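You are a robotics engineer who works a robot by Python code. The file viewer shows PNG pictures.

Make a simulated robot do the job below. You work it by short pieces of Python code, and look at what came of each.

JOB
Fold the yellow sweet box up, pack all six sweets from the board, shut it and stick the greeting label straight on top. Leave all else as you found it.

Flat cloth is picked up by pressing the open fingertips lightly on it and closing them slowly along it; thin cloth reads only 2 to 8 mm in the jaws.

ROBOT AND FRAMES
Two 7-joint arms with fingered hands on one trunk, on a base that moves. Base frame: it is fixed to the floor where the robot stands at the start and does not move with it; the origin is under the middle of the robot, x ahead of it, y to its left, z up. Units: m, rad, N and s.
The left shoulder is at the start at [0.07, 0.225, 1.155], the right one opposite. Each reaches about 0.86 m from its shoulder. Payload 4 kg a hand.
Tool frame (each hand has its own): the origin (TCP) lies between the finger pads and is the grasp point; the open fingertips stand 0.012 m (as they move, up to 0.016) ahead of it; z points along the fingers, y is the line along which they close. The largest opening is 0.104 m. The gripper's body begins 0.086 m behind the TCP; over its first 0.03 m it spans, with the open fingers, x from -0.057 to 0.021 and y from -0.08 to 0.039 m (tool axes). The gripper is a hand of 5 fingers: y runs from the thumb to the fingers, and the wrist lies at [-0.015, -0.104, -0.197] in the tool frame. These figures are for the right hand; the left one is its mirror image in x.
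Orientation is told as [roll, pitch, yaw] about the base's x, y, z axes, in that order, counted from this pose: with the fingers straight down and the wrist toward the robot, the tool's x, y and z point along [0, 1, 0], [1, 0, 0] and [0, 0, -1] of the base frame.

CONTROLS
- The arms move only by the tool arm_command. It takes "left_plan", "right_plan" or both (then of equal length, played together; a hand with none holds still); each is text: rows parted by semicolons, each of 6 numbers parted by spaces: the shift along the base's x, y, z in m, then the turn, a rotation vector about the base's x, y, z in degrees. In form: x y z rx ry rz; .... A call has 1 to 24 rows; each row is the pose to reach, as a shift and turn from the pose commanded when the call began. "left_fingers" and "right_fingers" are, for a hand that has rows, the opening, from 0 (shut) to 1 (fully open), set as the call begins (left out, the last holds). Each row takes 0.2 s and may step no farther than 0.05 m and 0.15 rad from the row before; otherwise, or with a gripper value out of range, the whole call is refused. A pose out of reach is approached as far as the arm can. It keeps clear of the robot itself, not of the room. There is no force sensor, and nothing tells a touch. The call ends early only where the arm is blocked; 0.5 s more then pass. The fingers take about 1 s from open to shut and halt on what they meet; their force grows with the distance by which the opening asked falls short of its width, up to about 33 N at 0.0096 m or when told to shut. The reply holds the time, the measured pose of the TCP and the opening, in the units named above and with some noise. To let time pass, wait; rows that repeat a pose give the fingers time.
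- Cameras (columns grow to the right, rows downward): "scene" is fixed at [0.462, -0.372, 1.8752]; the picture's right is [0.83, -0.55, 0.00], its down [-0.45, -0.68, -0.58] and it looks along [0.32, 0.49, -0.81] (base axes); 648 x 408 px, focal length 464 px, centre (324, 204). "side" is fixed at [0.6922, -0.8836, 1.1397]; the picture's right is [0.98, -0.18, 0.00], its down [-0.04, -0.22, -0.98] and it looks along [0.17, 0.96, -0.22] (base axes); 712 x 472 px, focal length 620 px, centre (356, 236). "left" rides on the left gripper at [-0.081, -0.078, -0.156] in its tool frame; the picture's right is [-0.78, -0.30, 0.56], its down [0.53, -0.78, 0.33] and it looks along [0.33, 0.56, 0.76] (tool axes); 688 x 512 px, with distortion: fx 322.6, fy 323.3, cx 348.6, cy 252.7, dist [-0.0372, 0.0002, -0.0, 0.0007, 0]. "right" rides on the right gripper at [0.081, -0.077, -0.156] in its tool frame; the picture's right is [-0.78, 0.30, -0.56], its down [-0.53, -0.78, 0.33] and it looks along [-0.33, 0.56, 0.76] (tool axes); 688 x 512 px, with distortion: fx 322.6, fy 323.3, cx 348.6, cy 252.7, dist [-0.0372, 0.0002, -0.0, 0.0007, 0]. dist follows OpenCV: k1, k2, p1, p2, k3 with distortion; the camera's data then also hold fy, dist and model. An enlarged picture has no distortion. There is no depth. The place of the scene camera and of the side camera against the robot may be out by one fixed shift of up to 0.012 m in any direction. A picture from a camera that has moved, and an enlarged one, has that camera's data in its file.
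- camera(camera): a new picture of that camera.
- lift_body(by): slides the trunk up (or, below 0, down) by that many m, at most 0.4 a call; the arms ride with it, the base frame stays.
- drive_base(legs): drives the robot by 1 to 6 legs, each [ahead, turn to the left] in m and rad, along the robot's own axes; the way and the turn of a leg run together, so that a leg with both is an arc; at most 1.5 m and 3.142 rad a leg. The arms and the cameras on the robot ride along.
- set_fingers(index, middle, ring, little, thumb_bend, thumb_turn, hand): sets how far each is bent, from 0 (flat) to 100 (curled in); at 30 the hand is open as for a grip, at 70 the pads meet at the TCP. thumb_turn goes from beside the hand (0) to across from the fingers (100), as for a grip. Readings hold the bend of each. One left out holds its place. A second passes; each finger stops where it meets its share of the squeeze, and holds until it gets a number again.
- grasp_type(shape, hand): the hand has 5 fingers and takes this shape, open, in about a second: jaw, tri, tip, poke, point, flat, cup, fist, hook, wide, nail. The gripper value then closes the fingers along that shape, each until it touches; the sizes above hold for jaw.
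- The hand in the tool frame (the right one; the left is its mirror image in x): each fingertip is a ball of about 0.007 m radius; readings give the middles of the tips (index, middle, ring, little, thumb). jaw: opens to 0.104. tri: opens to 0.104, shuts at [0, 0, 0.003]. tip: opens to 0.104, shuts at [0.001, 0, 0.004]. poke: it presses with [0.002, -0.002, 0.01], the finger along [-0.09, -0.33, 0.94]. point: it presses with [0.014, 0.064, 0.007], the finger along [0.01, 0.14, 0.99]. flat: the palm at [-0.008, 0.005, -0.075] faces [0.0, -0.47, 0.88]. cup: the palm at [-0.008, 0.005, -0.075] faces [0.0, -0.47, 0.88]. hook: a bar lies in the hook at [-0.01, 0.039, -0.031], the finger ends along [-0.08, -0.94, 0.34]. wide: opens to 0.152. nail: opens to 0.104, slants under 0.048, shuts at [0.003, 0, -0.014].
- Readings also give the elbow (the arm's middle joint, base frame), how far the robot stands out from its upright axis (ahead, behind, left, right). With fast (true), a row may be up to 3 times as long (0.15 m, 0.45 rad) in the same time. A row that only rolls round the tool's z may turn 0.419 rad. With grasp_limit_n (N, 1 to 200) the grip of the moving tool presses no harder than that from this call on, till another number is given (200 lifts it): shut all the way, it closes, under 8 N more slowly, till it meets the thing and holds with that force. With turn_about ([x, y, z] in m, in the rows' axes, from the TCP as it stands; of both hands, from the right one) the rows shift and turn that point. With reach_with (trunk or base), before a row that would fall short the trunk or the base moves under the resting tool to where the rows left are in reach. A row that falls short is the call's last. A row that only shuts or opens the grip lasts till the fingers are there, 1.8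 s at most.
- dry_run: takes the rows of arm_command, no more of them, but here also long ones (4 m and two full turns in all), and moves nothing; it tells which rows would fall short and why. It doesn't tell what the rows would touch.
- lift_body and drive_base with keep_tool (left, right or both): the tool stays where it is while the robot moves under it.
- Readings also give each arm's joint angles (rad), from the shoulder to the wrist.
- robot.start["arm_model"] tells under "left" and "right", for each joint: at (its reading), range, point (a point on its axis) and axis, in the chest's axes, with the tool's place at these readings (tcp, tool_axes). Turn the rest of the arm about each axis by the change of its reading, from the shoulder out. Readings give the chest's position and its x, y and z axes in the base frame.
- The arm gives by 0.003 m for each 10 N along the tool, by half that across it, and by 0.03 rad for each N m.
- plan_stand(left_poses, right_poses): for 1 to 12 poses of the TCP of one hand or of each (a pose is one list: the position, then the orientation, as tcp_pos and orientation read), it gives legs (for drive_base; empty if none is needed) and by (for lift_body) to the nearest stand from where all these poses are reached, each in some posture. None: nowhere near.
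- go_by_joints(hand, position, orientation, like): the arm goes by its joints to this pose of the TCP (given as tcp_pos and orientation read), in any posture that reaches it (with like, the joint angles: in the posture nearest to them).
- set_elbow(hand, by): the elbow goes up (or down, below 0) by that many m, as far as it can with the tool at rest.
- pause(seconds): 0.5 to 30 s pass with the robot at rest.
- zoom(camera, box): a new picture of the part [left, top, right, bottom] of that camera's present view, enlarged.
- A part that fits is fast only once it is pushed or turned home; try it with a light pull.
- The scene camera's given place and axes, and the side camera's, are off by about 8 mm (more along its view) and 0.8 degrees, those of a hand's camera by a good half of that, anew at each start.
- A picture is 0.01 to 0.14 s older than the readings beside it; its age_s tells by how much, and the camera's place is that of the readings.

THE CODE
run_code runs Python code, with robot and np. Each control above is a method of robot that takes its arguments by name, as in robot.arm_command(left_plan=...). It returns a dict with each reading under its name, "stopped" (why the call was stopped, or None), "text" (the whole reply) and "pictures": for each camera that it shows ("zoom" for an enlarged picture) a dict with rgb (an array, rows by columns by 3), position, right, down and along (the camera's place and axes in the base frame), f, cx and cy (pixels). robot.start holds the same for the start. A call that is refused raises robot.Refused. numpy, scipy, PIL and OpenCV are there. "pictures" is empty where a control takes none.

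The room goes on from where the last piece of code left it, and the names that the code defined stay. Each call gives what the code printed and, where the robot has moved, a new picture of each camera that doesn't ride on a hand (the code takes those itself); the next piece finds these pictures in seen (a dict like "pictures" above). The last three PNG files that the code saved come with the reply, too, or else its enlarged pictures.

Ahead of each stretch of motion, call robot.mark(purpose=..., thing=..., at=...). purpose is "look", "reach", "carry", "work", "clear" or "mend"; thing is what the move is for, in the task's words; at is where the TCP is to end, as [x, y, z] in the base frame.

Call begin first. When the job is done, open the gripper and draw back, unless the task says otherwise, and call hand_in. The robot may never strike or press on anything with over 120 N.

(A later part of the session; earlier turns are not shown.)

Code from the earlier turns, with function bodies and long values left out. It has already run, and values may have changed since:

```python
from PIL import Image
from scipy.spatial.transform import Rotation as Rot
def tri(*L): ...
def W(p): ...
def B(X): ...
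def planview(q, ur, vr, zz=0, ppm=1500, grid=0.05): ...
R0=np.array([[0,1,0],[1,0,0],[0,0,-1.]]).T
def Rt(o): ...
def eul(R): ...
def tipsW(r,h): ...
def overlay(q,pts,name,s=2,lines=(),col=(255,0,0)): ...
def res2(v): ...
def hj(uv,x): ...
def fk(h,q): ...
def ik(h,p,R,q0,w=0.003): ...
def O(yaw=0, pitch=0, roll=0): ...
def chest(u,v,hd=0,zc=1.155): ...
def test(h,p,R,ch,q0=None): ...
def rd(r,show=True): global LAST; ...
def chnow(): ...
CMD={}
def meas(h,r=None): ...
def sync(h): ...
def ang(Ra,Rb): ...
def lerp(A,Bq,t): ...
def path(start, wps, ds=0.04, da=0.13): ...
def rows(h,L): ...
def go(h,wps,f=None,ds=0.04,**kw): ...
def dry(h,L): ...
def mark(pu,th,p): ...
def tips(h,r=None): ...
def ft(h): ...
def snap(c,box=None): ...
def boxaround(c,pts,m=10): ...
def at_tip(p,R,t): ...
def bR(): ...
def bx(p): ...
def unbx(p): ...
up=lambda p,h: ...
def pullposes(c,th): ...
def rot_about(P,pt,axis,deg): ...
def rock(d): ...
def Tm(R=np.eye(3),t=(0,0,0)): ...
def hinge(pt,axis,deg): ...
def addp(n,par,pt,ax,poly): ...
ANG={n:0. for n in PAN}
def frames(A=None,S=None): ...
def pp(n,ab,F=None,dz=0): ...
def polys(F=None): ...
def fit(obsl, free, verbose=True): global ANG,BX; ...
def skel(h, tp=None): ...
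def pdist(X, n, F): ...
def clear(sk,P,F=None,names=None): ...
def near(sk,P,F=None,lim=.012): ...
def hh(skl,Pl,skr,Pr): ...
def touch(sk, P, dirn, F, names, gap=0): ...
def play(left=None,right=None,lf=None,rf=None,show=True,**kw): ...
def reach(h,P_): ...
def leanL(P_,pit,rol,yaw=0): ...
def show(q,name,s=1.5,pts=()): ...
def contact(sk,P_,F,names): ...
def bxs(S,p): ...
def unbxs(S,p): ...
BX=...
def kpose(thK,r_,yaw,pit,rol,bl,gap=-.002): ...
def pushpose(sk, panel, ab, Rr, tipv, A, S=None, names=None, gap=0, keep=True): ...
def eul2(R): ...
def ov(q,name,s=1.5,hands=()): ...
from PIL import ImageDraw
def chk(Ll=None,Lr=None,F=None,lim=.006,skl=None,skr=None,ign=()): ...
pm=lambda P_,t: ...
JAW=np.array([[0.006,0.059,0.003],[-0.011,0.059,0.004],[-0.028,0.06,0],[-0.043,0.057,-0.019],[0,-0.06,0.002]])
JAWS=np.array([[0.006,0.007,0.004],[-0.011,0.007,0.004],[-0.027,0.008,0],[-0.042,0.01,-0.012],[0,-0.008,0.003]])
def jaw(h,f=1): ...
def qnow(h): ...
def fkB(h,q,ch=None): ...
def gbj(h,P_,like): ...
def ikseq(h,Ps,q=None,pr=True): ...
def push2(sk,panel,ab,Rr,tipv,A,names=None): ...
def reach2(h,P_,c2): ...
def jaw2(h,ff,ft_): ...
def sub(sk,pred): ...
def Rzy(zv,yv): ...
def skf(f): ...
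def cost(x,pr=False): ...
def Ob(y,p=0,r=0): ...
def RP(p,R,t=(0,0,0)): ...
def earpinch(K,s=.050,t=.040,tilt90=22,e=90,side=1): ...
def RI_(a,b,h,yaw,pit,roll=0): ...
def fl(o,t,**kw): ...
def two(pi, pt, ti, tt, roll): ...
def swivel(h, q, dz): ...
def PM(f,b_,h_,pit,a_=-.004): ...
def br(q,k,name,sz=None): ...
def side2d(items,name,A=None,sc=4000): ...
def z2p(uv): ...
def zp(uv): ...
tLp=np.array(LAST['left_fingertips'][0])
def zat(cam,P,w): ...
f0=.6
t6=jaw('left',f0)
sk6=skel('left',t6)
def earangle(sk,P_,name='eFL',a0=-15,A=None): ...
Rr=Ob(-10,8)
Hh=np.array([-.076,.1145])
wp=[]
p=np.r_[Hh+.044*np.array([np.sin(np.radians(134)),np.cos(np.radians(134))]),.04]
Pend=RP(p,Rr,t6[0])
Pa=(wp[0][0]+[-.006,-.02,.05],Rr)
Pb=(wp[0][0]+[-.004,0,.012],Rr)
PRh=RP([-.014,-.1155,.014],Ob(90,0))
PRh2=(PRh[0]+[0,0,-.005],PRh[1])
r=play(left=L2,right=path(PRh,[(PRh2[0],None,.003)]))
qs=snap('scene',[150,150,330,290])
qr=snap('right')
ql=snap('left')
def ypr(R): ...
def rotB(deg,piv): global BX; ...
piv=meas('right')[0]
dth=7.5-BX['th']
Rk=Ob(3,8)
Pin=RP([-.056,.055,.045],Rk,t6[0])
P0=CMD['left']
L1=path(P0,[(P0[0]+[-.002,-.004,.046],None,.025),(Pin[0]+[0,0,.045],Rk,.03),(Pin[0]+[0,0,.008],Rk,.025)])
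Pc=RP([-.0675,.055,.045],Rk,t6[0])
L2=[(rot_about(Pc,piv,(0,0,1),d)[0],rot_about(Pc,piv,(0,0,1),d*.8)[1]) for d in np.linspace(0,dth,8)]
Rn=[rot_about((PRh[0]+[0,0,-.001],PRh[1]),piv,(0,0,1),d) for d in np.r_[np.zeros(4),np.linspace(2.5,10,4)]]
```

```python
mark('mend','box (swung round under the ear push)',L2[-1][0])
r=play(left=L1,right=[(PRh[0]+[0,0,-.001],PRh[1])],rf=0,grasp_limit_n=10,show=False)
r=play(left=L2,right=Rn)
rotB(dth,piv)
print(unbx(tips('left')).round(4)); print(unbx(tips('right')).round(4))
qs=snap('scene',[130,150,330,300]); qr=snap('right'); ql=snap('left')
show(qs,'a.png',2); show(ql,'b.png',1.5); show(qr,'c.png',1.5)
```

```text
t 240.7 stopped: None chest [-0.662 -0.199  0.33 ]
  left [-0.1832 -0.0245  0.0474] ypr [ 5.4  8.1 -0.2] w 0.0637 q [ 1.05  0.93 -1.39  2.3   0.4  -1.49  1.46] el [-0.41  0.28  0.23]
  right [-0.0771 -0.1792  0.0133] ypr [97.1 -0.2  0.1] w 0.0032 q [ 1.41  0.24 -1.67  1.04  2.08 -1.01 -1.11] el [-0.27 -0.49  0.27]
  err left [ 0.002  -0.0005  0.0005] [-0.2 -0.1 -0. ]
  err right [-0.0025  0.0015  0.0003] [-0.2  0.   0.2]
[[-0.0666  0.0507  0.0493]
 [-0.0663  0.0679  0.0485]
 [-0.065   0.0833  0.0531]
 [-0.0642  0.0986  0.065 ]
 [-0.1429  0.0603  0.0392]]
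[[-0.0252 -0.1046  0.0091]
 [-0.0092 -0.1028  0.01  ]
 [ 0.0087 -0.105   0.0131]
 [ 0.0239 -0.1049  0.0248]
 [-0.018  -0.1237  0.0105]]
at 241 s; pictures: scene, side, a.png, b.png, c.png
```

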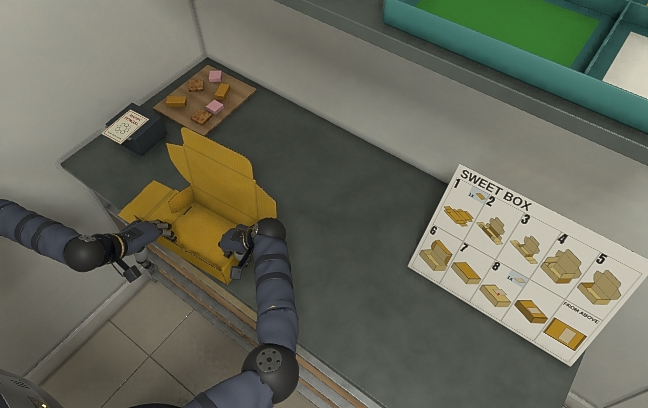

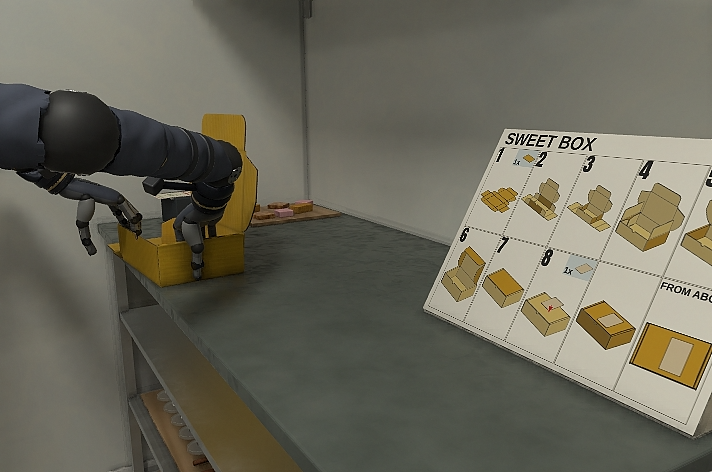

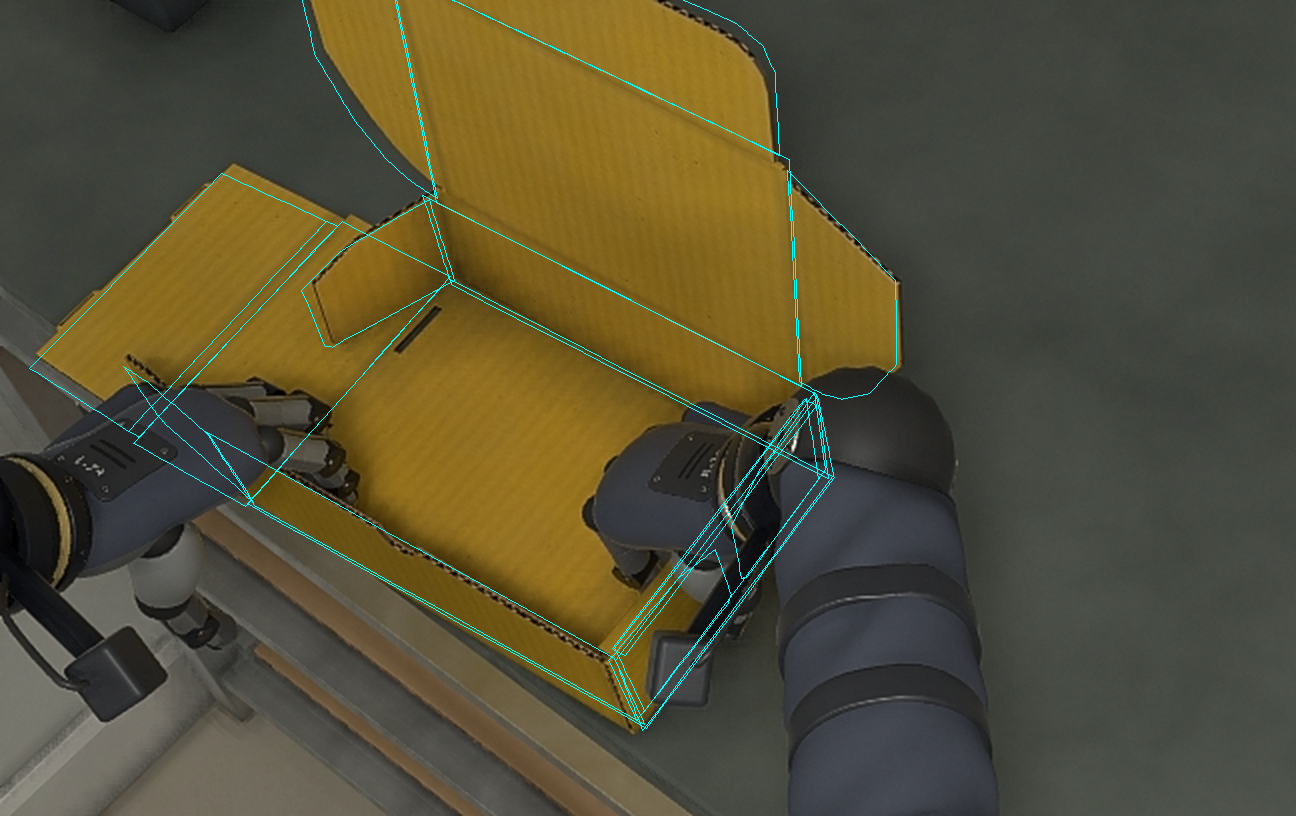

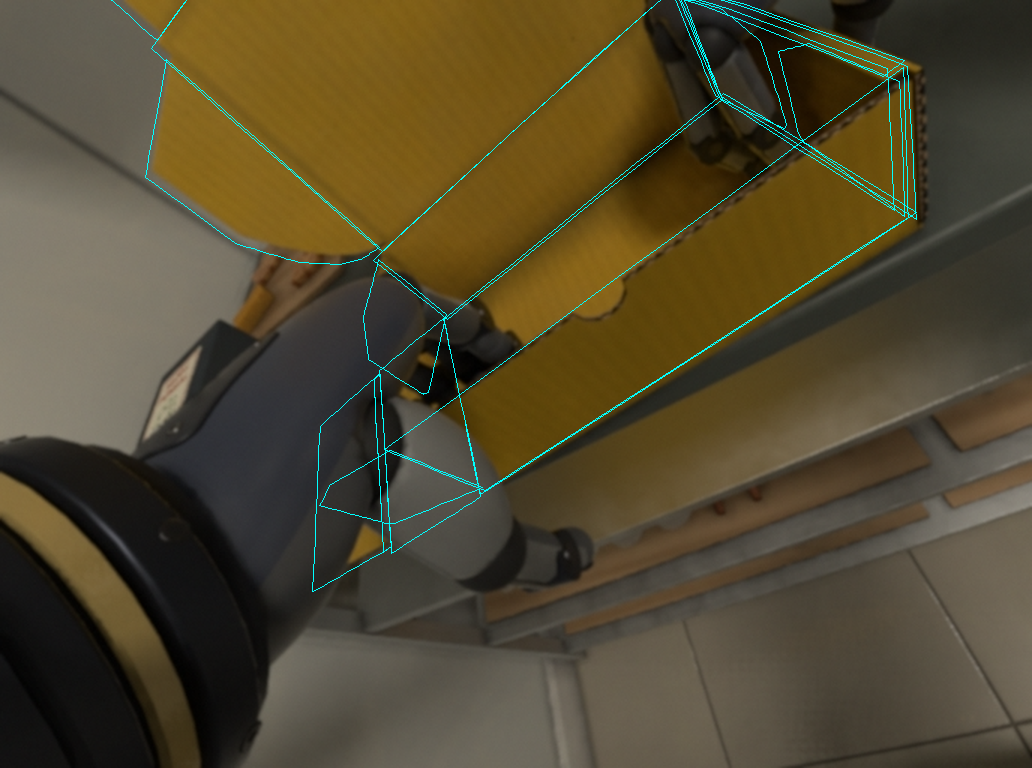

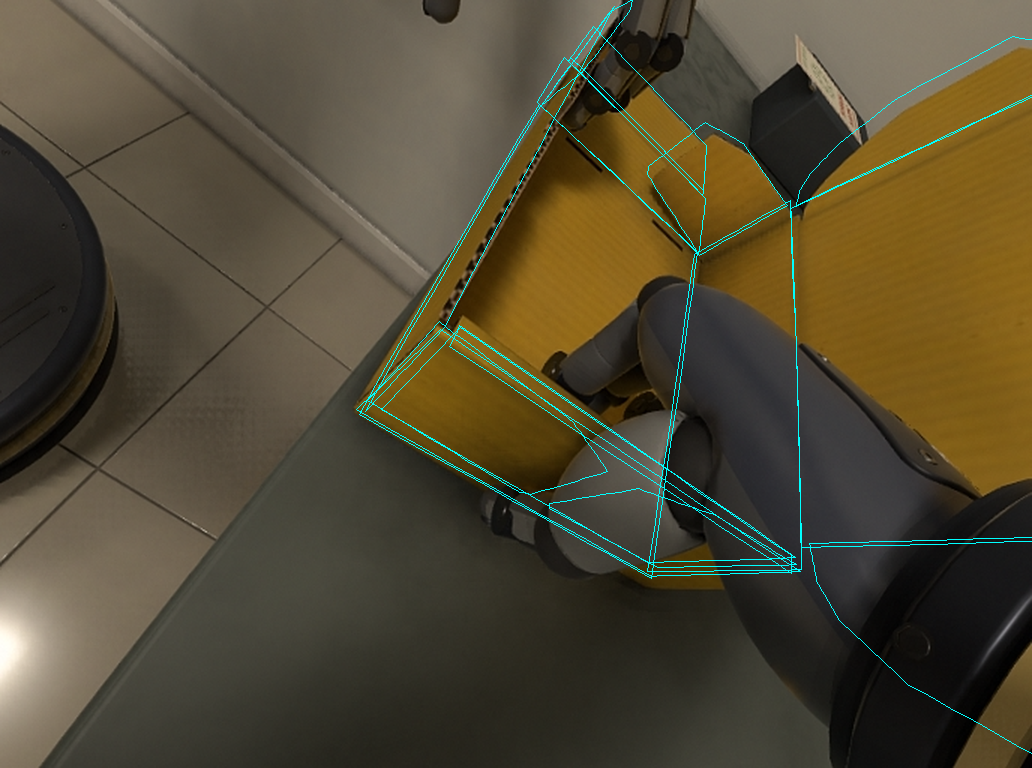

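```python
fit([(qs,2,'iL',(.0702,.264),(234,164)),(qs,2,'iL',(-.0702,.264),(36,354)),(qs,2,'base',(.0405,.1113),(418,329)),(qs,2,'eKL',(.1295,.1865),(312,285)),(qs,2,'eFL',(-.1295,.1865),(127,357)),
     (qr,1.5,'oR',(-.0775,-.118),(359,410),-.003),(ql,1.5,'oR',(-.0775,-.118),(924,221),-.003),(qs,2,'oR',(-.0775,-.118),(635,734),-.0015)],['u','v','th','eKL','eFL'])
print('front edge u',[bx([-.0775,b,0]).round(3) for b in (-.118,.118,.15,.18)],bx([-.072,.23,0]).round(3))
tRp=tLp*[-1,1,1]; tpR=np.array([[.0143,.0656,-.0009],[-.0096,-.0075,-.0531],[-.0251,-.0094,-.0592],[-.0381,-.0111,-.0616],[.0194,.0332,-.0265]]); skRp=skel('right',tpR)
for y,p,a_,b_ in [(35,-15,0,-.005),(50,-15,0,-.005),(25,-15,.005,-.005),(60,-12,-.005,0),(70,-12,-.01,0)]:
    P_=RP([a_,b_,.0065],Ob(y,p),tRp); print(y,p,near(skRp,P_,lim=.03)); ikseq('right',[P_])
```

```text
{'u': np.float64(-70.8), 'v': np.float64(-67.7), 'th': np.float64(6.0), 'eKL': np.float64(70.9), 'eFL': np.float64(9.6)} res mm [0.3 0.9 0.9 1.  0.  3.  2.  1.6]
front edge u [array([-0.135, -0.193,  0.   ]), array([-0.16 ,  0.042,  0.   ]), array([-0.164,  0.073,  0.   ]), array([-0.167,  0.103,  0.   ])] [-0.167  0.153  0.   ]
35 -15 {'base': (-0.0005, 'idx3'), 'F': (0.028, 'th1'), 'eFR': (0.0266, 'lit3'), 'oR': (0.0266, 'lit3'), 'bR': (0.0201, 'lit3'), 'iR': (0.0201, 'lit3'), 'counter': (0.003, 'idx3')}
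   [ 1.56  0.1  -1.84  1.31  1.42 -0.97  0.57] 0.0002 [-0.26 -0.44  0.32] 0.532
50 -15 {'base': (-0.0005, 'idx3'), 'eFR': (0.0292, 'lit2'), 'eKR': (0.0269, 'lit2'), 'oR': (0.0252, 'lit2'), 'bR': (0.0187, 'lit2'), 'iR': (0.0187, 'lit2'), 'counter': (0.003, 'idx3')}
   [ 1.61  0.08 -1.94  1.21  1.69 -0.86  0.14] 0.0002 [-0.26 -0.44  0.34] 0.549
25 -15 {'base': (-0.0005, 'idx3'), 'F': (0.0288, 'th1'), 'eFR': (0.0294, 'lit2'), 'bR': (0.024, 'lit2'), 'iR': (0.024, 'lit2'), 'counter': (0.003, 'idx3')}
   [ 1.52  0.09 -1.79  1.33  1.3  -1.06  0.8 ] 0.0002 [-0.26 -0.43  0.31] 0.529
60 -12 {'base': (-0.0005, 'idx3'), 'eKR': (0.0291, 'lit2'), 'oR': (0.0294, 'lit2'), 'bR': (0.0229, 'lit3'), 'iR': (0.0229, 'lit3'), 'counter': (0.003, 'idx3')}
   [ 1.58  0.1  -1.92  1.19  1.78 -0.82 -0.13] 0.0001 [-0.26 -0.44  0.33] 0.553
70 -12 {'base': (-0.0005, 'idx3'), 'bR': (0.0269, 'lit3'), 'iR': (0.0269, 'lit3'), 'counter': (0.003, 'idx3')}
   [ 1.55  0.09 -1.88  1.09  1.88 -0.88 -0.43] 0.0001 [-0.26 -0.44  0.32] 0.568
at 241 s; pictures: none, as the robot has not moved
```

```python
piv=meas('right')[0]
La=[(rot_about(CMD['left'],piv,(0,0,1),d)[0]+[-.003*d/2.6,0,0],CMD['left'][1]) for d in (1.3,2.6)]
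Ra=[(rot_about(CMD['right'],piv,(0,0,1),d)[0]+[-.003*d/2.6,0,0],rot_about(CMD['right'],piv,(0,0,1),d)[1]) for d in (1.3,2.6)]
r=play(left=La,right=Ra,show=False)
rotB(2.6,piv); BX['c']=BX['c']+[-.003,0,0]
Rp=Ob(45,-15)
Pover=RP([-.005,-.02,.10],Rp,tRp)
P0=CMD['right']
Lr=[P0]+path(P0,[(P0[0]+[0,0,.03],None,.03),(P0[0]+[-.005,.005,.075],None,.045),Pover])
Rr=Ob(-12,8); Hh=np.array([-.076,.1145])
def earP(an,r_,R=None): return RP(np.r_[Hh+r_*np.array([np.sin(np.radians(an)),np.cos(np.radians(an))]),.04],R if R is not None else Rr,t6[0])
E0=earP(-26,.056)
Q0=CMD['left']
Ll=[Q0]+path(Q0,[(Q0[0]+[.006,0,.01],None,.02),(Q0[0]+[.006,.004,.042],None,.035),(E0[0]+[-.004,-.01,.048],Rr,.035),(E0[0]+[-.003,0,.01],Rr,.04),E0])
sk45=skel('right',jaw('right',.4))
chk(Ll,Lr,skl=sk6,skr=sk45); dry('right',Lr); dry('left',Ll)
```

```text
0 L 0.289 {'F': (-0.0079, 'idx2')} R 0.579 {'base': (-0.0018, 'mid3'), 'counter': (0.0017, 'mid3')} (0.113, 'idx3', 'mid1')
1 L 0.291 {'F': (0.0004, 'idx2')} R 0.574 {} (0.11, 'idx2', 'mid1')
2 L 0.282 {} R 0.569 {} (0.11, 'idx3', 'mid1')
3 L 0.265 {} R 0.565 {} (0.135, 'idx2', 'mid1')
4 L 0.251 {} R 0.554 {} (0.161, 'palm', 'palm')
5 L 0.242 {} R 0.545 {} (0.184, 'palm', 'palm')
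6 L 0.237 {} R 0.537 {} (0.207, 'palm', 'palm')
7 L 0.253 {} R 0.531 {} (0.215, 'palm', 'palm')
8 L 0.26 {} R 0.526 {} (0.206, 'cam', 'cam')
9 L 0.26 {} R 0.523 {} (0.192, 'cam', 'cam')
10 L 0.26 {} R 0.522 {} (0.18, 'cam', 'cam')
dry right 11 every row is in reach
dry left 9 every row is in reach
at 242 s; pictures: scene, side
```

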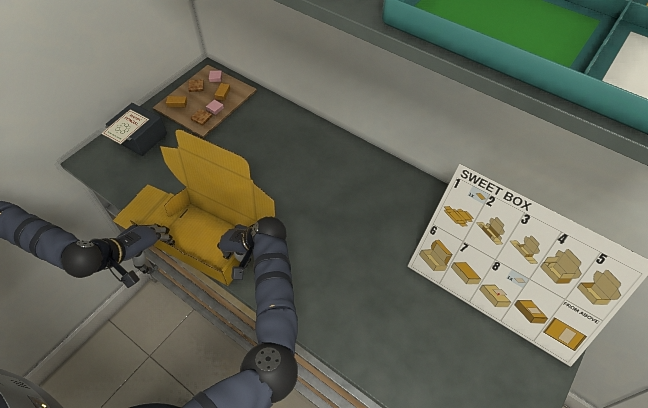

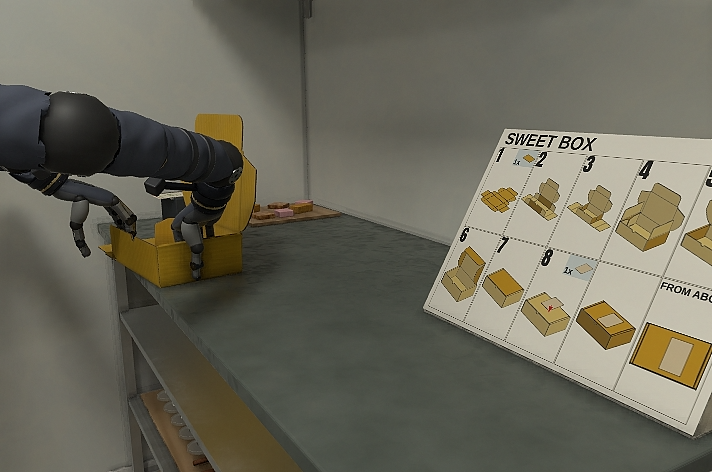

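```python
Ll=[(Q0[0]+[.006,0,0],Q0[1])]+path((Q0[0]+[.006,0,0],Q0[1]),[(Q0[0]+[.011,0,.010],None,.02),(Q0[0]+[.011,.004,.040],None,.035),(E0[0]+[-.002,-.01,.045],Rr,.03),(E0[0]+[-.003,0,.01],Rr,.02),E0])
mark('reach','box floor (to hold it) and left front ear',Pover[0])
r=play(left=Ll,right=Lr,rf=.4,grasp_limit_n=200,show=False); print(play.ok)
r=robot.grasp_type(shape='point',hand='right'); rd(r,False); ft('right')
Ppress=RP([0,-.005,.0065-.020],Rp,tRp)
Lr2=path(Pover,[(RP([0,-.005,.02],Rp,tRp)[0],None,.04),(Ppress[0],None,.009)])
mark('reach','box floor (to hold it)',Ppress[0])
r=play(right=Lr2); print(unbx(tips('right')).round(4)); print(unbx(tips('left')).round(4))
qs=snap('scene',[130,150,330,300]); qr=snap('right'); ql=snap('left')
show(qs,'a.png',2); show(ql,'b.png',1.5); show(qr,'c.png',1.5)
```

```text
True
right point [28.0, 97.0, 98.0, 97.0, 100.0, 58.0] [[0.0137, 0.0639, -0.0006], [-0.009, -0.0088, -0.0527], [-0.0252, -0.01, -0.0601], [-0.036, -0.0096, -0.0623], [0.0193, 0.0339, -0.0269]]
t 247.8 stopped: None chest [-0.667 -0.201  0.331]
  left [-0.2431  0.0865  0.0432] ypr [-3.1  7.9 -0.1] w 0.0623 q [ 0.92  1.48 -1.38  2.43  0.41 -0.96  1.29] el [-0.55  0.35  0.3 ]
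  right [-0.1043 -0.1295  0.0184] ypr [ 53.5 -11.6   0.5] w 0.096 q [ 1.66  0.09 -2.05  1.3   1.69 -0.72  0.27] el [-0.26 -0.44  0.35]
  err right [0.     0.0027 0.0158] [ 3.  -1.7 -0.2]
[[-0.0037 -0.0083  0.0052]
 [-0.0231 -0.0619  0.0749]
 [-0.0145 -0.0741  0.0809]
 [-0.006  -0.082   0.0844]
 [-0.0213 -0.02    0.0389]]
[[-0.1033  0.1628  0.0443]
 [-0.1     0.1798  0.045 ]
 [-0.096   0.1949  0.0488]
 [-0.0927  0.2098  0.0616]
 [-0.1766  0.1854  0.0351]]
at 248 s; pictures: scene, side, a.png, b.png, c.png
```

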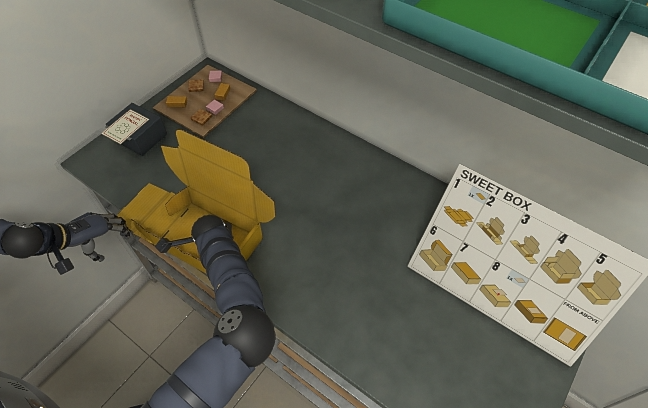

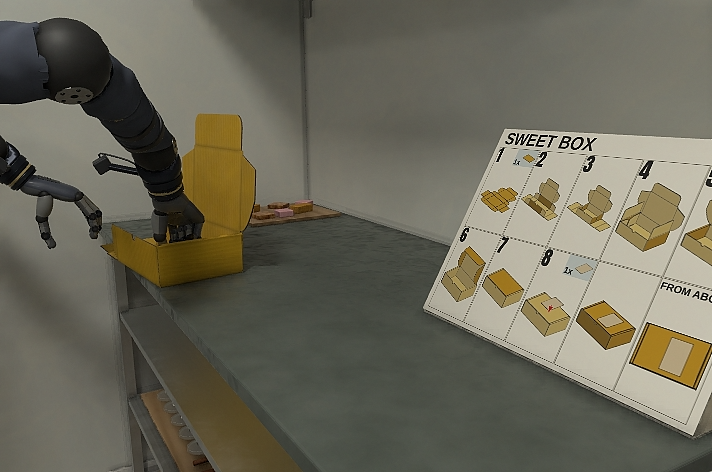

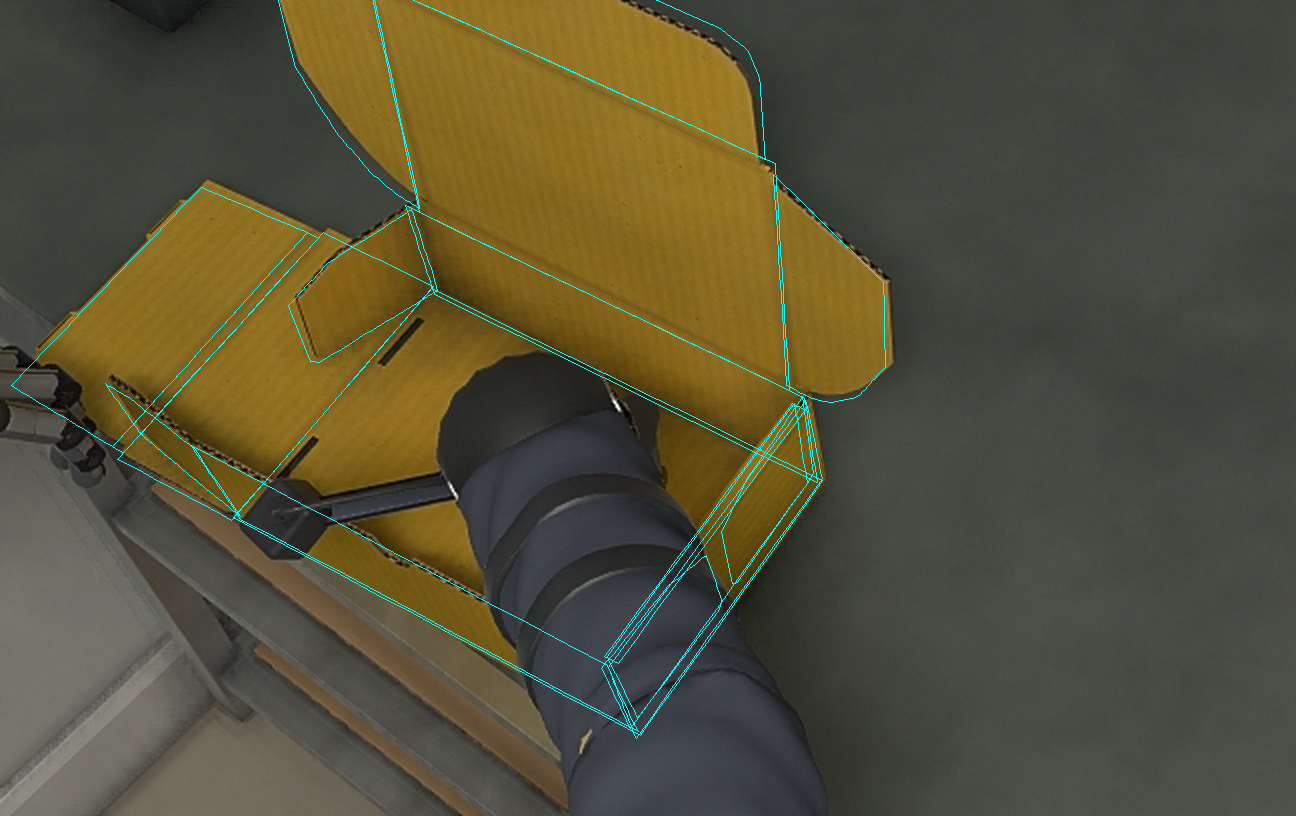

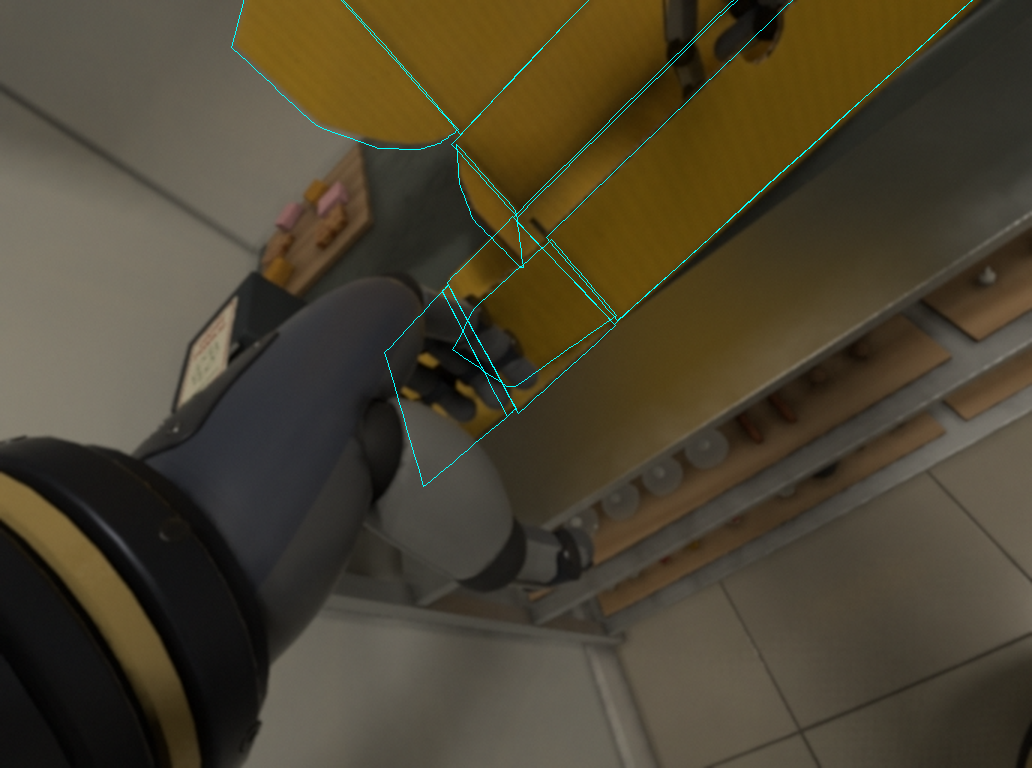

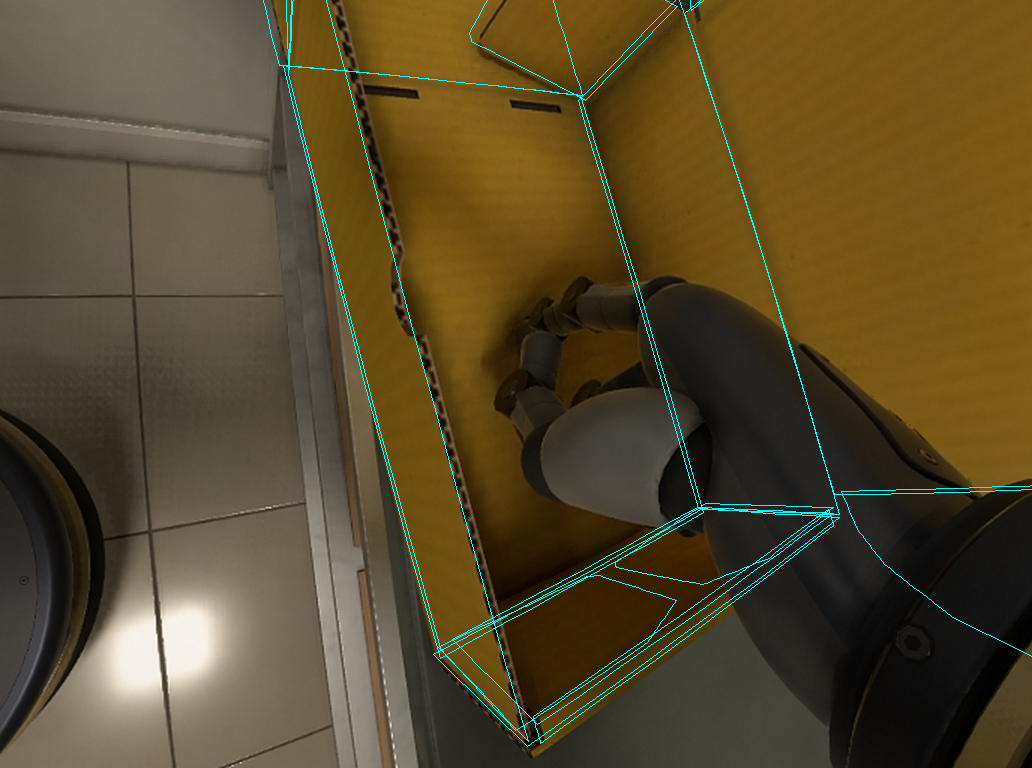

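```python
BX['c']=BX['c']+[.002,0,0]; ANG['F']=90
wp=[earP(an,r_) for an,r_ in [(-5,.052),(20,.048),(45,.045),(75,.042),(105,.042),(122,.043),(137,.044)]]
L2=path(CMD['left'],wp,.014)+[wp[-1]]
PRm=meas('right'); skRp=skel('right')
print([hh(sk6,P_,skRp,PRm) for P_ in wp]); print(earangle(sk6,wp[-1]))
mark('work','left front ear of the box',wp[-1][0])
r=play(left=L2)
print(unbx(tips('left')).round(4)); print(unbx(tips('right')[0]).round(4))
qs=snap('scene',[130,150,330,300]); qr=snap('right'); ql=snap('left')
ANG['eFL']=150
show(qs,'a.png',2); show(qr,'c.png',1.5)
```

```text
[(0.135, 'cam', 'cam'), (0.117, 'cam', 'cam'), (0.098, 'cam', 'cam'), (0.076, 'cam', 'cam'), (0.058, 'cam', 'cam'), (0.051, 'cam', 'cam'), (0.049, 'cam', 'cam')]
(np.float64(158.0), 'idx2')
t 251.7 stopped: None chest [-0.665 -0.2    0.333]
  left [-0.1711  0.0146  0.0401] ypr [-2.9  8.  -0.2] w 0.0635 q [ 1.01  1.1  -1.35  2.25  0.47 -1.18  1.26] el [-0.44  0.31  0.25]
  right [-0.1042 -0.13    0.0153] ypr [ 53.7 -11.9   0.6] w 0.096 q [ 1.66  0.09 -2.05  1.29  1.69 -0.72  0.27] el [-0.26 -0.44  0.35]
  err left [ 0.002  -0.0007 -0.0018] [-0.2  0.   0.5]
[[-0.0448  0.0814  0.0413]
 [-0.0416  0.0984  0.0419]
 [-0.0377  0.1136  0.0457]
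 [-0.0345  0.1285  0.0584]
 [-0.1182  0.1036  0.032 ]]
[ 0.0012 -0.0008  0.0072]
at 252 s; pictures: scene, side, a.png, c.png
```

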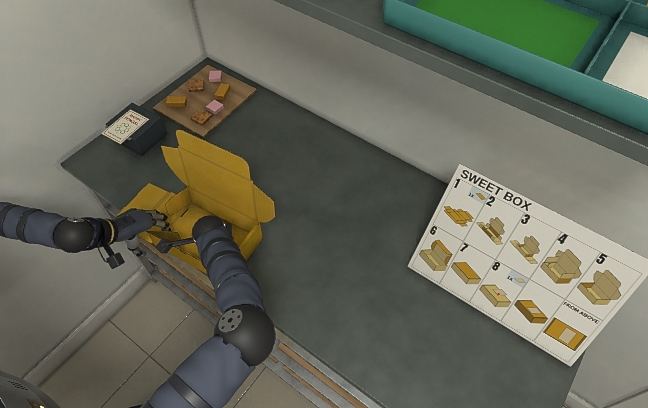

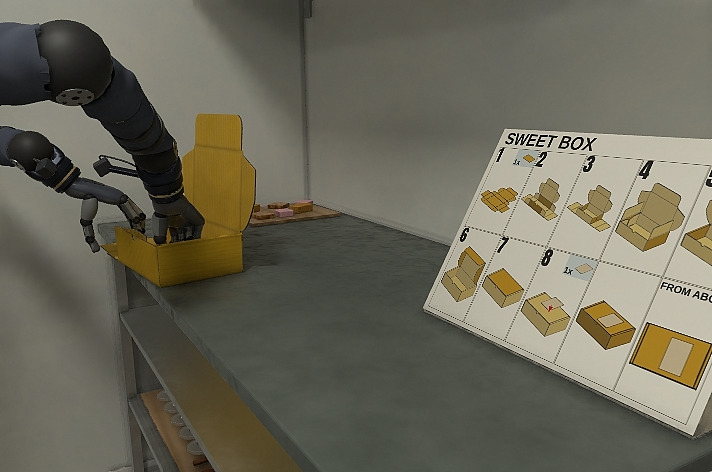

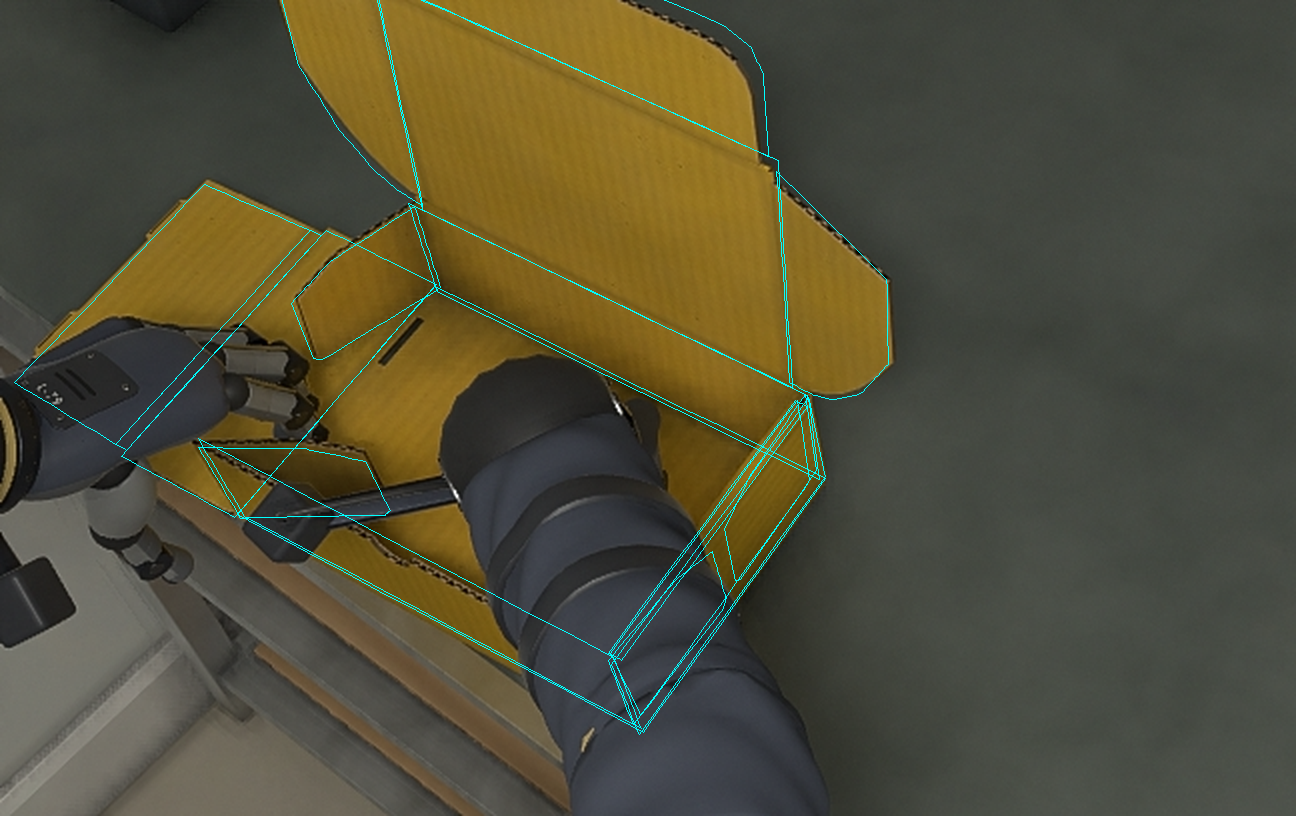

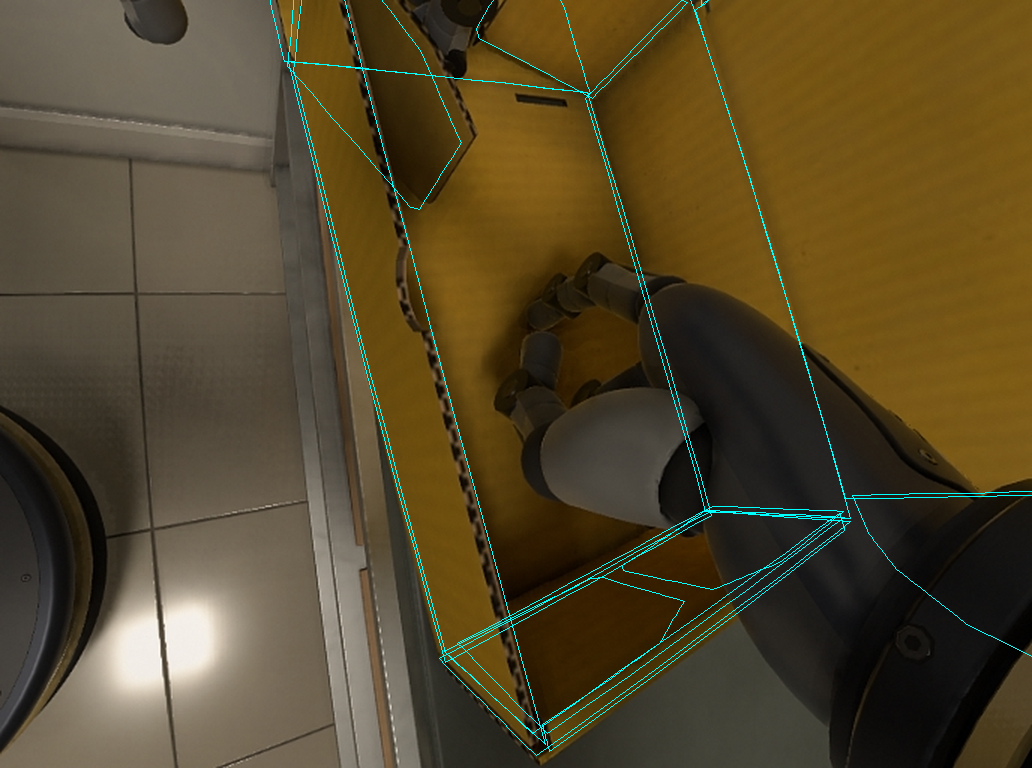

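```python
ft('right'); print(JAW,JAWS)
def cdist(sk,P_):
    X=P_[0]+sk[0]@P_[1].T; e=-.1485
    d=np.where(X[:,0]>e,X[:,2]+.0035,np.hypot(X[:,0]-e,np.maximum(X[:,2]+.0035,0)))-sk[1]; i=d.argmin(); return round(float(d[i]),4),sk[2][i]
def flL(o,t,**kw):
    A=dict(ANG); A.update(oL=o,bL=t/2,iL=t/2); e=max(72,min(90,o)); A.update(eFL=e,eKL=e); A.update(kw); return A
t1=jaw('left',1); sk1=skel('left',t1)
tw=t1.copy(); tw[:4,1]+=.024; tw[:4,2]-=.016; tw[4]=[0,-.084,-.013]; skw=skel('left',tw)
FL=['oL','bL','iL']
for nm,sk,tt,cands in (('jaw',sk1,t1,[(-45,55),(-45,65),(-55,55),(-55,65),(-65,60)]),('wide',skw,tw,[(-45,35),(-45,45),(-55,35),(-55,45),(-65,40)])):
  for y,p in cands:
    for ro in (0,-15):
        Rr=O(y,p,ro); P_=(at_tip(np.r_[-.20,bx([-.07,.215,0])[1],-.03],Rr,tt[1]),Rr)
        while cdist(sk,P_)[0]>.006: P_=(P_[0]+[.001,0,0],Rr)
        F=frames(flL(0,0)); P2=touch(sk,P_,(0,0,1),F,FL); X,tag,pn=contact(sk,P2,F,FL)
        seq=path(CMD['left'],[(P2[0]+[-.04,0,.06],Rr),P2]); q=ikseq('left',seq,pr=False)[-1]; _,e,el,wr=test('left',P2[0],P2[1],chnow(),q)
        print(nm,y,p,ro,tag,unbx(X).round(3),cdist(sk,P2),q.round(2),round(e,3),el.round(2),wr.round(2))
```

```text
right point [27.0, 100.0, 100.0, 100.0, 99.0, 87.0] [[0.0137, 0.0671, -0.0057], [-0.0107, -0.0066, -0.0564], [-0.0254, -0.0102, -0.0619], [-0.0369, -0.0105, -0.0655], [0.0175, 0.0309, -0.0271]]
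[[ 0.006  0.059  0.003]
 [-0.011  0.059  0.004]
 [-0.028  0.06   0.   ]
 [-0.043  0.057 -0.019]
 [ 0.    -0.06   0.002]] [[ 0.006  0.007  0.004]
 [-0.011  0.007  0.004]
 [-0.027  0.008  0.   ]
 [-0.042  0.01  -0.012]
 [ 0.    -0.008  0.003]]
jaw -45 55 0 ring1 [-0.073  0.257 -0.012] (0.0054, 'ring3') [ 1.16  1.08 -2.55  1.45 -1.81 -1.35  2.98] 0.044 [-0.45  0.31  0.25] [-0.38  0.28 -0.05]
jaw -45 55 -15 mid1 [-0.08   0.248 -0.007] (0.0053, 'lit3') [ 1.16  1.1  -2.55  1.47 -1.9  -1.34  2.98] 0.089 [-0.45  0.31  0.26] [-0.39  0.28 -0.05]
jaw -45 65 0 ring1 [-0.075  0.26  -0.011] (0.0057, 'ring3') [ 1.07  0.98 -2.55  1.33 -1.75 -1.58  2.98] 0.048 [-0.43  0.29  0.23] [-0.38  0.28 -0.08]
jaw -45 65 -15 ring1 [-0.069  0.264 -0.012] (0.006, 'lit3') [ 1.08  1.   -2.55  1.33 -1.88 -1.57  2.98] 0.09 [-0.43  0.3   0.23] [-0.38  0.28 -0.07]
jaw -55 55 0 ring1 [-0.07   0.259 -0.012] (0.0058, 'lit3') [ 1.16  1.07 -2.55  1.38 -1.93 -1.37  2.98] 0.066 [-0.45  0.31  0.25] [-0.37  0.3  -0.05]
jaw -55 55 -15 mid1 [-0.08   0.25  -0.006] (0.0055, 'lit3') [ 0.27  0.82 -0.47  0.75 -0.43  1.59  1.15] 0.0 [-0.51  0.26  0.12] [-0.28  0.37 -0.06]
jaw -55 65 0 ring1 [-0.071  0.262 -0.012] (0.0057, 'lit3') [ 1.08  0.98 -2.55  1.27 -1.87 -1.58  2.98] 0.07 [-0.43  0.29  0.23] [-0.37  0.29 -0.08]
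jaw -55 65 -15 ring1 [-0.067  0.264 -0.012] (0.006, 'lit3') [ 1.07  0.99 -2.55  1.25 -2.02 -1.61  2.98] 0.111 [-0.43  0.29  0.23] [-0.37  0.3  -0.08]
jaw -65 60 0 ring1 [-0.068  0.262 -0.012] (0.0053, 'lit3') [ 1.11  1.01 -2.55  1.24 -2.03 -1.53  2.98] 0.088 [-0.43  0.3   0.24] [-0.36  0.31 -0.07]
jaw -65 60 -15 mid1 [-0.08   0.254 -0.007] (0.0056, 'lit3') [ 0.64  0.67 -0.96  0.18 -0.26  1.99  1.01] 0.006 [-0.42  0.21  0.12] [-0.25  0.38 -0.07]
wide -45 35 0 ring1 [-0.073  0.255 -0.012] (0.0054, 'lit3') [-1.13  1.93 -0.06  1.83 -1.79 -0.74  2.98] 0.063 [-0.48  0.33  0.36] [-0.38  0.28  0.07]
wide -45 35 -15 mid1 [-0.08   0.245 -0.007] (0.0052, 'lit3') [ 0.58  1.26 -1.45  1.26  0.22  0.99  0.94] 0.0 [-0.52  0.33  0.24] [-0.32  0.35 -0.  ]
wide -45 45 0 ring1 [-0.075  0.258 -0.011] (0.006, 'ring3') [ 1.22  1.15 -2.55  1.51 -1.84 -1.14  2.98] 0.041 [-0.46  0.32  0.27] [-0.39  0.28 -0.03]
wide -45 45 -15 mid2 [-0.08   0.244 -0.007] (0.0054, 'lit3') [ 1.22  1.17 -2.55  1.56 -1.9  -1.11  2.98] 0.087 [-0.47  0.32  0.27] [-0.4   0.28 -0.03]
wide -55 35 0 ring1 [-0.072  0.257 -0.012] (0.0058, 'lit3') [ 0.57  1.27 -1.42  1.29  0.23  0.93  0.72] 0.0 [-0.53  0.33  0.24] [-0.32  0.35  0.  ]
wide -55 35 -15 mid1 [-0.08   0.247 -0.006] (0.0058, 'lit3') [ 0.85  1.18 -1.76  1.07  0.19  1.21  0.95] 0.0 [-0.49  0.32  0.24] [-0.29  0.37 -0.  ]
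wide -55 45 0 ring1 [-0.072  0.26  -0.012] (0.0054, 'lit3') [ 1.21  1.13 -2.55  1.44 -1.96 -1.17  2.98] 0.063 [-0.46  0.32  0.26] [-0.38  0.3  -0.03]
wide -55 45 -15 ring1 [-0.068  0.263 -0.012] (0.0058, 'lit3') [ 0.53  1.06 -1.29  0.9   0.07  1.38  0.97] 0.0 [-0.5   0.3   0.18] [-0.29  0.38 -0.04]
wide -65 40 0 ring1 [-0.069  0.259 -0.012] (0.0054, 'lit3') [ 0.42  1.1  -1.06  1.   -0.11  1.24  0.89] 0.0 [-0.52  0.31  0.19] [-0.29  0.37 -0.02]
wide -65 40 -15 mid1 [-0.08   0.25  -0.007] (0.0055, 'lit3') [ 1.    0.95 -2.16  0.72  0.41  1.57  0.85] 0.0 [-0.42  0.28  0.21] [-0.25  0.39 -0.02]
at 252 s; pictures: none, as the robot has not moved
```

```python
skRp=skel('right'); PRm=meas('right')
def lp(o,t,pan,ab,y,p,ro,f,tip=1,A=None):
    tt=jaw('left',f); sk=skel('left',tt); A=A or flL(o,t)
    P_,tag,loc,F=push2(sk,pan,ab,Ob(y,p,ro),tt[tip],A,FL); return P_,tag,loc,F,sk,tt
q=np.array([.6,1.1,-1.3,1.3,.2,1.2,1.2])
for spec in [(0,0,'iL',(-.060,.200),-35,68,0,1),(0,0,'iL',(-.060,.200),-40,65,0,1),(0,0,'iL',(-.058,.205),-45,68,0,1),(0,0,'oL',(-.058,.185),-35,72,0,1)]:
    P_,tag,loc,F,sk,tt=lp(*spec); q_,e,el,wr=test('left',P_[0],P_[1],chnow(),q)
    print(spec,tag,loc,cdist(sk,P_),unbx(P_[0]+tt@P_[1].T).round(3).tolist(),q_.round(2),round(e,3),el.round(2),wr.round(2),reach('left',P_))
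```

```text
(0, 0, 'iL', (-0.06, 0.2), -35, 68, 0, 1) mid2 [-0.075  0.21  -0.011] (0.0061, 'ring3') [[-0.071, 0.187, -0.024], [-0.06, 0.2, -0.025], [-0.053, 0.216, -0.022], [-0.06, 0.239, -0.018], [-0.104, 0.218, -0.134]] [ 0.03  0.99 -0.92  1.35  0.84  1.11  0.06] 0.0 [-0.57  0.29  0.14] [-0.39  0.23 -0.1 ] 0.525
(0, 0, 'iL', (-0.06, 0.2), -40, 65, 0, 1) mid2 [-0.078  0.214 -0.01 ] (0.0046, 'ring3') [[-0.072, 0.188, -0.027], [-0.06, 0.2, -0.027], [-0.052, 0.215, -0.024], [-0.056, 0.238, -0.019], [-0.107, 0.225, -0.134]] [ 0.08  1.04 -0.97  1.33  0.78  1.1   0.16] 0.0 [-0.57  0.3   0.15] [-0.38  0.26 -0.09] 0.528
(0, 0, 'iL', (-0.058, 0.205), -45, 68, 0, 1) mid2 [-0.075  0.221 -0.011] (0.0021, 'ring3') [[-0.071, 0.194, -0.027], [-0.058, 0.205, -0.027], [-0.048, 0.219, -0.024], [-0.051, 0.243, -0.02], [-0.099, 0.23, -0.136]] [ 0.14  0.99 -0.99  1.18  0.65  1.22  0.31] 0.0 [-0.55  0.29  0.14] [-0.36  0.28 -0.1 ] 0.554
(0, 0, 'oL', (-0.058, 0.185), -35, 72, 0, 1) mid2 [-0.078  0.199 -0.01 ] (0.0021, 'ring3') [[-0.069, 0.172, -0.024], [-0.058, 0.185, -0.024], [-0.051, 0.201, -0.022], [-0.058, 0.224, -0.019], [-0.096, 0.198, -0.137]] [ 0.03  0.9  -0.86  1.29  0.77  1.15  0.08] 0.0 [-0.57  0.27  0.12] [-0.38  0.22 -0.12] 0.536
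at 252 s; pictures: none, as the robot has not moved
```

```python
specs=[(0,0,'iL',(-.062,.198),-33,70,0,1),(15,10,'iL',(-.052,.208),-36,69,0,1),(30,14,'iL',(-.044,.214),-42,66,0,1),(45,18,'iL',(-.038,.220),-50,62,0,1),
       (60,22,'iL',(-.030,.226),-62,56,0,.8),(75,25,'iL',(-.015,.230),-76,50,0,.6),(90,30,'iL',(0,.232),-88,46,0,.6),(90,60,'iL',(0.002,.234),-90,45,0,.6),(90,90,'iL',(0.003,.236),-90,45,0,.6)]
KF=[];q=np.array([.03,1,-.9,1.35,.84,1.1,.06]); its=[]
for spec in specs:
    P_,tag,loc,F,sk,tt=lp(*spec); q,e,el,wr=test('left',P_[0],P_[1],chnow(),q); KF.append(P_)
    nr={k:v for k,v in near(sk,P_,F,.02).items() if k not in FL+['counter']}
    print(spec[:2],tag,loc,cdist(sk,P_),'mid/th',unbx(P_[0]+tt[[1,4]]@P_[1].T).round(3).tolist(),nr,hh(sk,P_,skRp,PRm)[0],'\n     ',q.round(2),round(e,3),el.round(2),wr.round(2),reach('left',P_))
    its.append((sk,P_,F))
def side2L(items,name,sc=1500,n=3):
    im=Image.new('RGB',(1400,330*int(np.ceil(len(items)/n))),'white'); d=ImageDraw.Draw(im)
    for k,(sk,P_,F) in enumerate(items):
        ox=300+(k%n)*460; oy=260+(k//n)*330; T=lambda b,h:(ox-(b-.115)*sc,oy-h*sc)
        X=unbx(P_[0]+sk[0]@P_[1].T)
        for x,r_,t in zip(X,sk[1],sk[2]):
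            if t in('cam','wrist'): continue
            c={'i':'red','m':'orange','r':'green','l':'blue','t':'purple','p':'gray'}[t[0]]; p=T(x[1],x[2]); rr=r_*sc
            d.ellipse([p[0]-rr,p[1]-rr,p[0]+rr,p[1]+rr],outline=c)
        pts=[unbx(pp(n_,ab,F)) for n_,ab in (('base',(0,.03)),('oL',(0,.118)),('oL',(0,.1895)),('bL',(0,.196)),('iL',(0,.264)))]
        d.line([T(p[1],p[2]) for p in pts],fill='black',width=4)
    im.save(name)
side2L(its,'a.png')
```

```text
(0, 0) mid2 [-0.078  0.208 -0.01 ] (0.0085, 'ring3') mid/th [[-0.062, 0.198, -0.023], [-0.104, 0.212, -0.134]] {} 0.187 
      [ 0.    0.96 -0.89  1.35  0.86  1.14  0.02] 0.0 [-0.58  0.29  0.13] [-0.39  0.22 -0.11] 0.525
(15, 10) mid2 [-0.071  0.227 -0.011] (0.0084, 'ring3') mid/th [[-0.052, 0.212, 0.008], [-0.094, 0.229, -0.102]] {} 0.194 
      [ 0.02  1.07 -0.89  1.41  0.86  1.1   0.1 ] 0.0 [-0.57  0.31  0.16] [-0.38  0.25 -0.07] 0.512
(30, 14) idx3 [-0.056  0.206 -0.01 ] (0.0349, 'mid3') mid/th [[-0.044, 0.21, 0.038], [-0.089, 0.235, -0.07]] {} 0.191 
      [ 0.08  1.18 -0.9   1.48  0.8   1.04  0.22] 0.0 [-0.57  0.32  0.19] [-0.36  0.27 -0.03] 0.499
(45, 18) idx3 [-0.052  0.216 -0.01 ] (0.0386, 'th2') mid/th [[-0.038, 0.199, 0.068], [-0.083, 0.236, -0.037]] {} 0.183 
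      [ 0.19  1.27 -0.93  1.52  0.66  0.97  0.42] 0.0 [-0.56  0.33  0.23] [-0.33  0.29  0.02] 0.49
(60, 22) idx3 [-0.045  0.225 -0.01 ] (0.0241, 'th2') mid/th [[-0.03, 0.176, 0.094], [-0.066, 0.22, 0.014]] {} 0.166 
      [ 0.42  1.32 -0.99  1.52  0.34  0.93  0.8 ] 0.0 [-0.54  0.34  0.25] [-0.28  0.31  0.08] 0.491
(75, 25) idx3 [-0.032  0.231 -0.01 ] (0.0471, 'th2') mid/th [[-0.015, 0.143, 0.11], [-0.038, 0.19, 0.051]] {} 0.14 
      [ 0.75  1.21 -1.11  1.38 -0.06  1.04  1.19] 0.0 [-0.49  0.33  0.24] [-0.21  0.3   0.13] 0.518
(90, 30) mid3 [ 0.     0.232 -0.01 ] (0.0529, 'th2') mid/th [[-0.0, 0.106, 0.112], [-0.013, 0.16, 0.057]] {} 0.107 
      [ 0.97  1.02 -1.2   1.17 -0.26  1.25  1.34] 0.0 [-0.43  0.3   0.23] [-0.13  0.28  0.15] 0.556
(90, 60) mid3 [ 0.002  0.234 -0.01 ] (0.0442, 'th2') mid/th [[0.002, 0.086, 0.102], [-0.009, 0.142, 0.049]] {'eFL': (0.0182, 'th2')} 0.085 
      [ 0.99  0.97 -1.22  1.13 -0.3   1.25  1.35] 0.0 [-0.42  0.28  0.23] [-0.12  0.26  0.15] 0.561
(90, 90) mid3 [ 0.003  0.236 -0.01 ] (0.0252, 'th2') mid/th [[0.003, 0.073, 0.083], [-0.008, 0.129, 0.03]] {'eFL': (0.0055, 'th2'), 'eKL': (0.0107, 'th2')} 0.066 
      [ 0.97  0.93 -1.23  1.11 -0.3   1.24  1.32] 0.0 [-0.41  0.28  0.22] [-0.12  0.25  0.13] 0.565
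at 252 s; pictures: a.png
```

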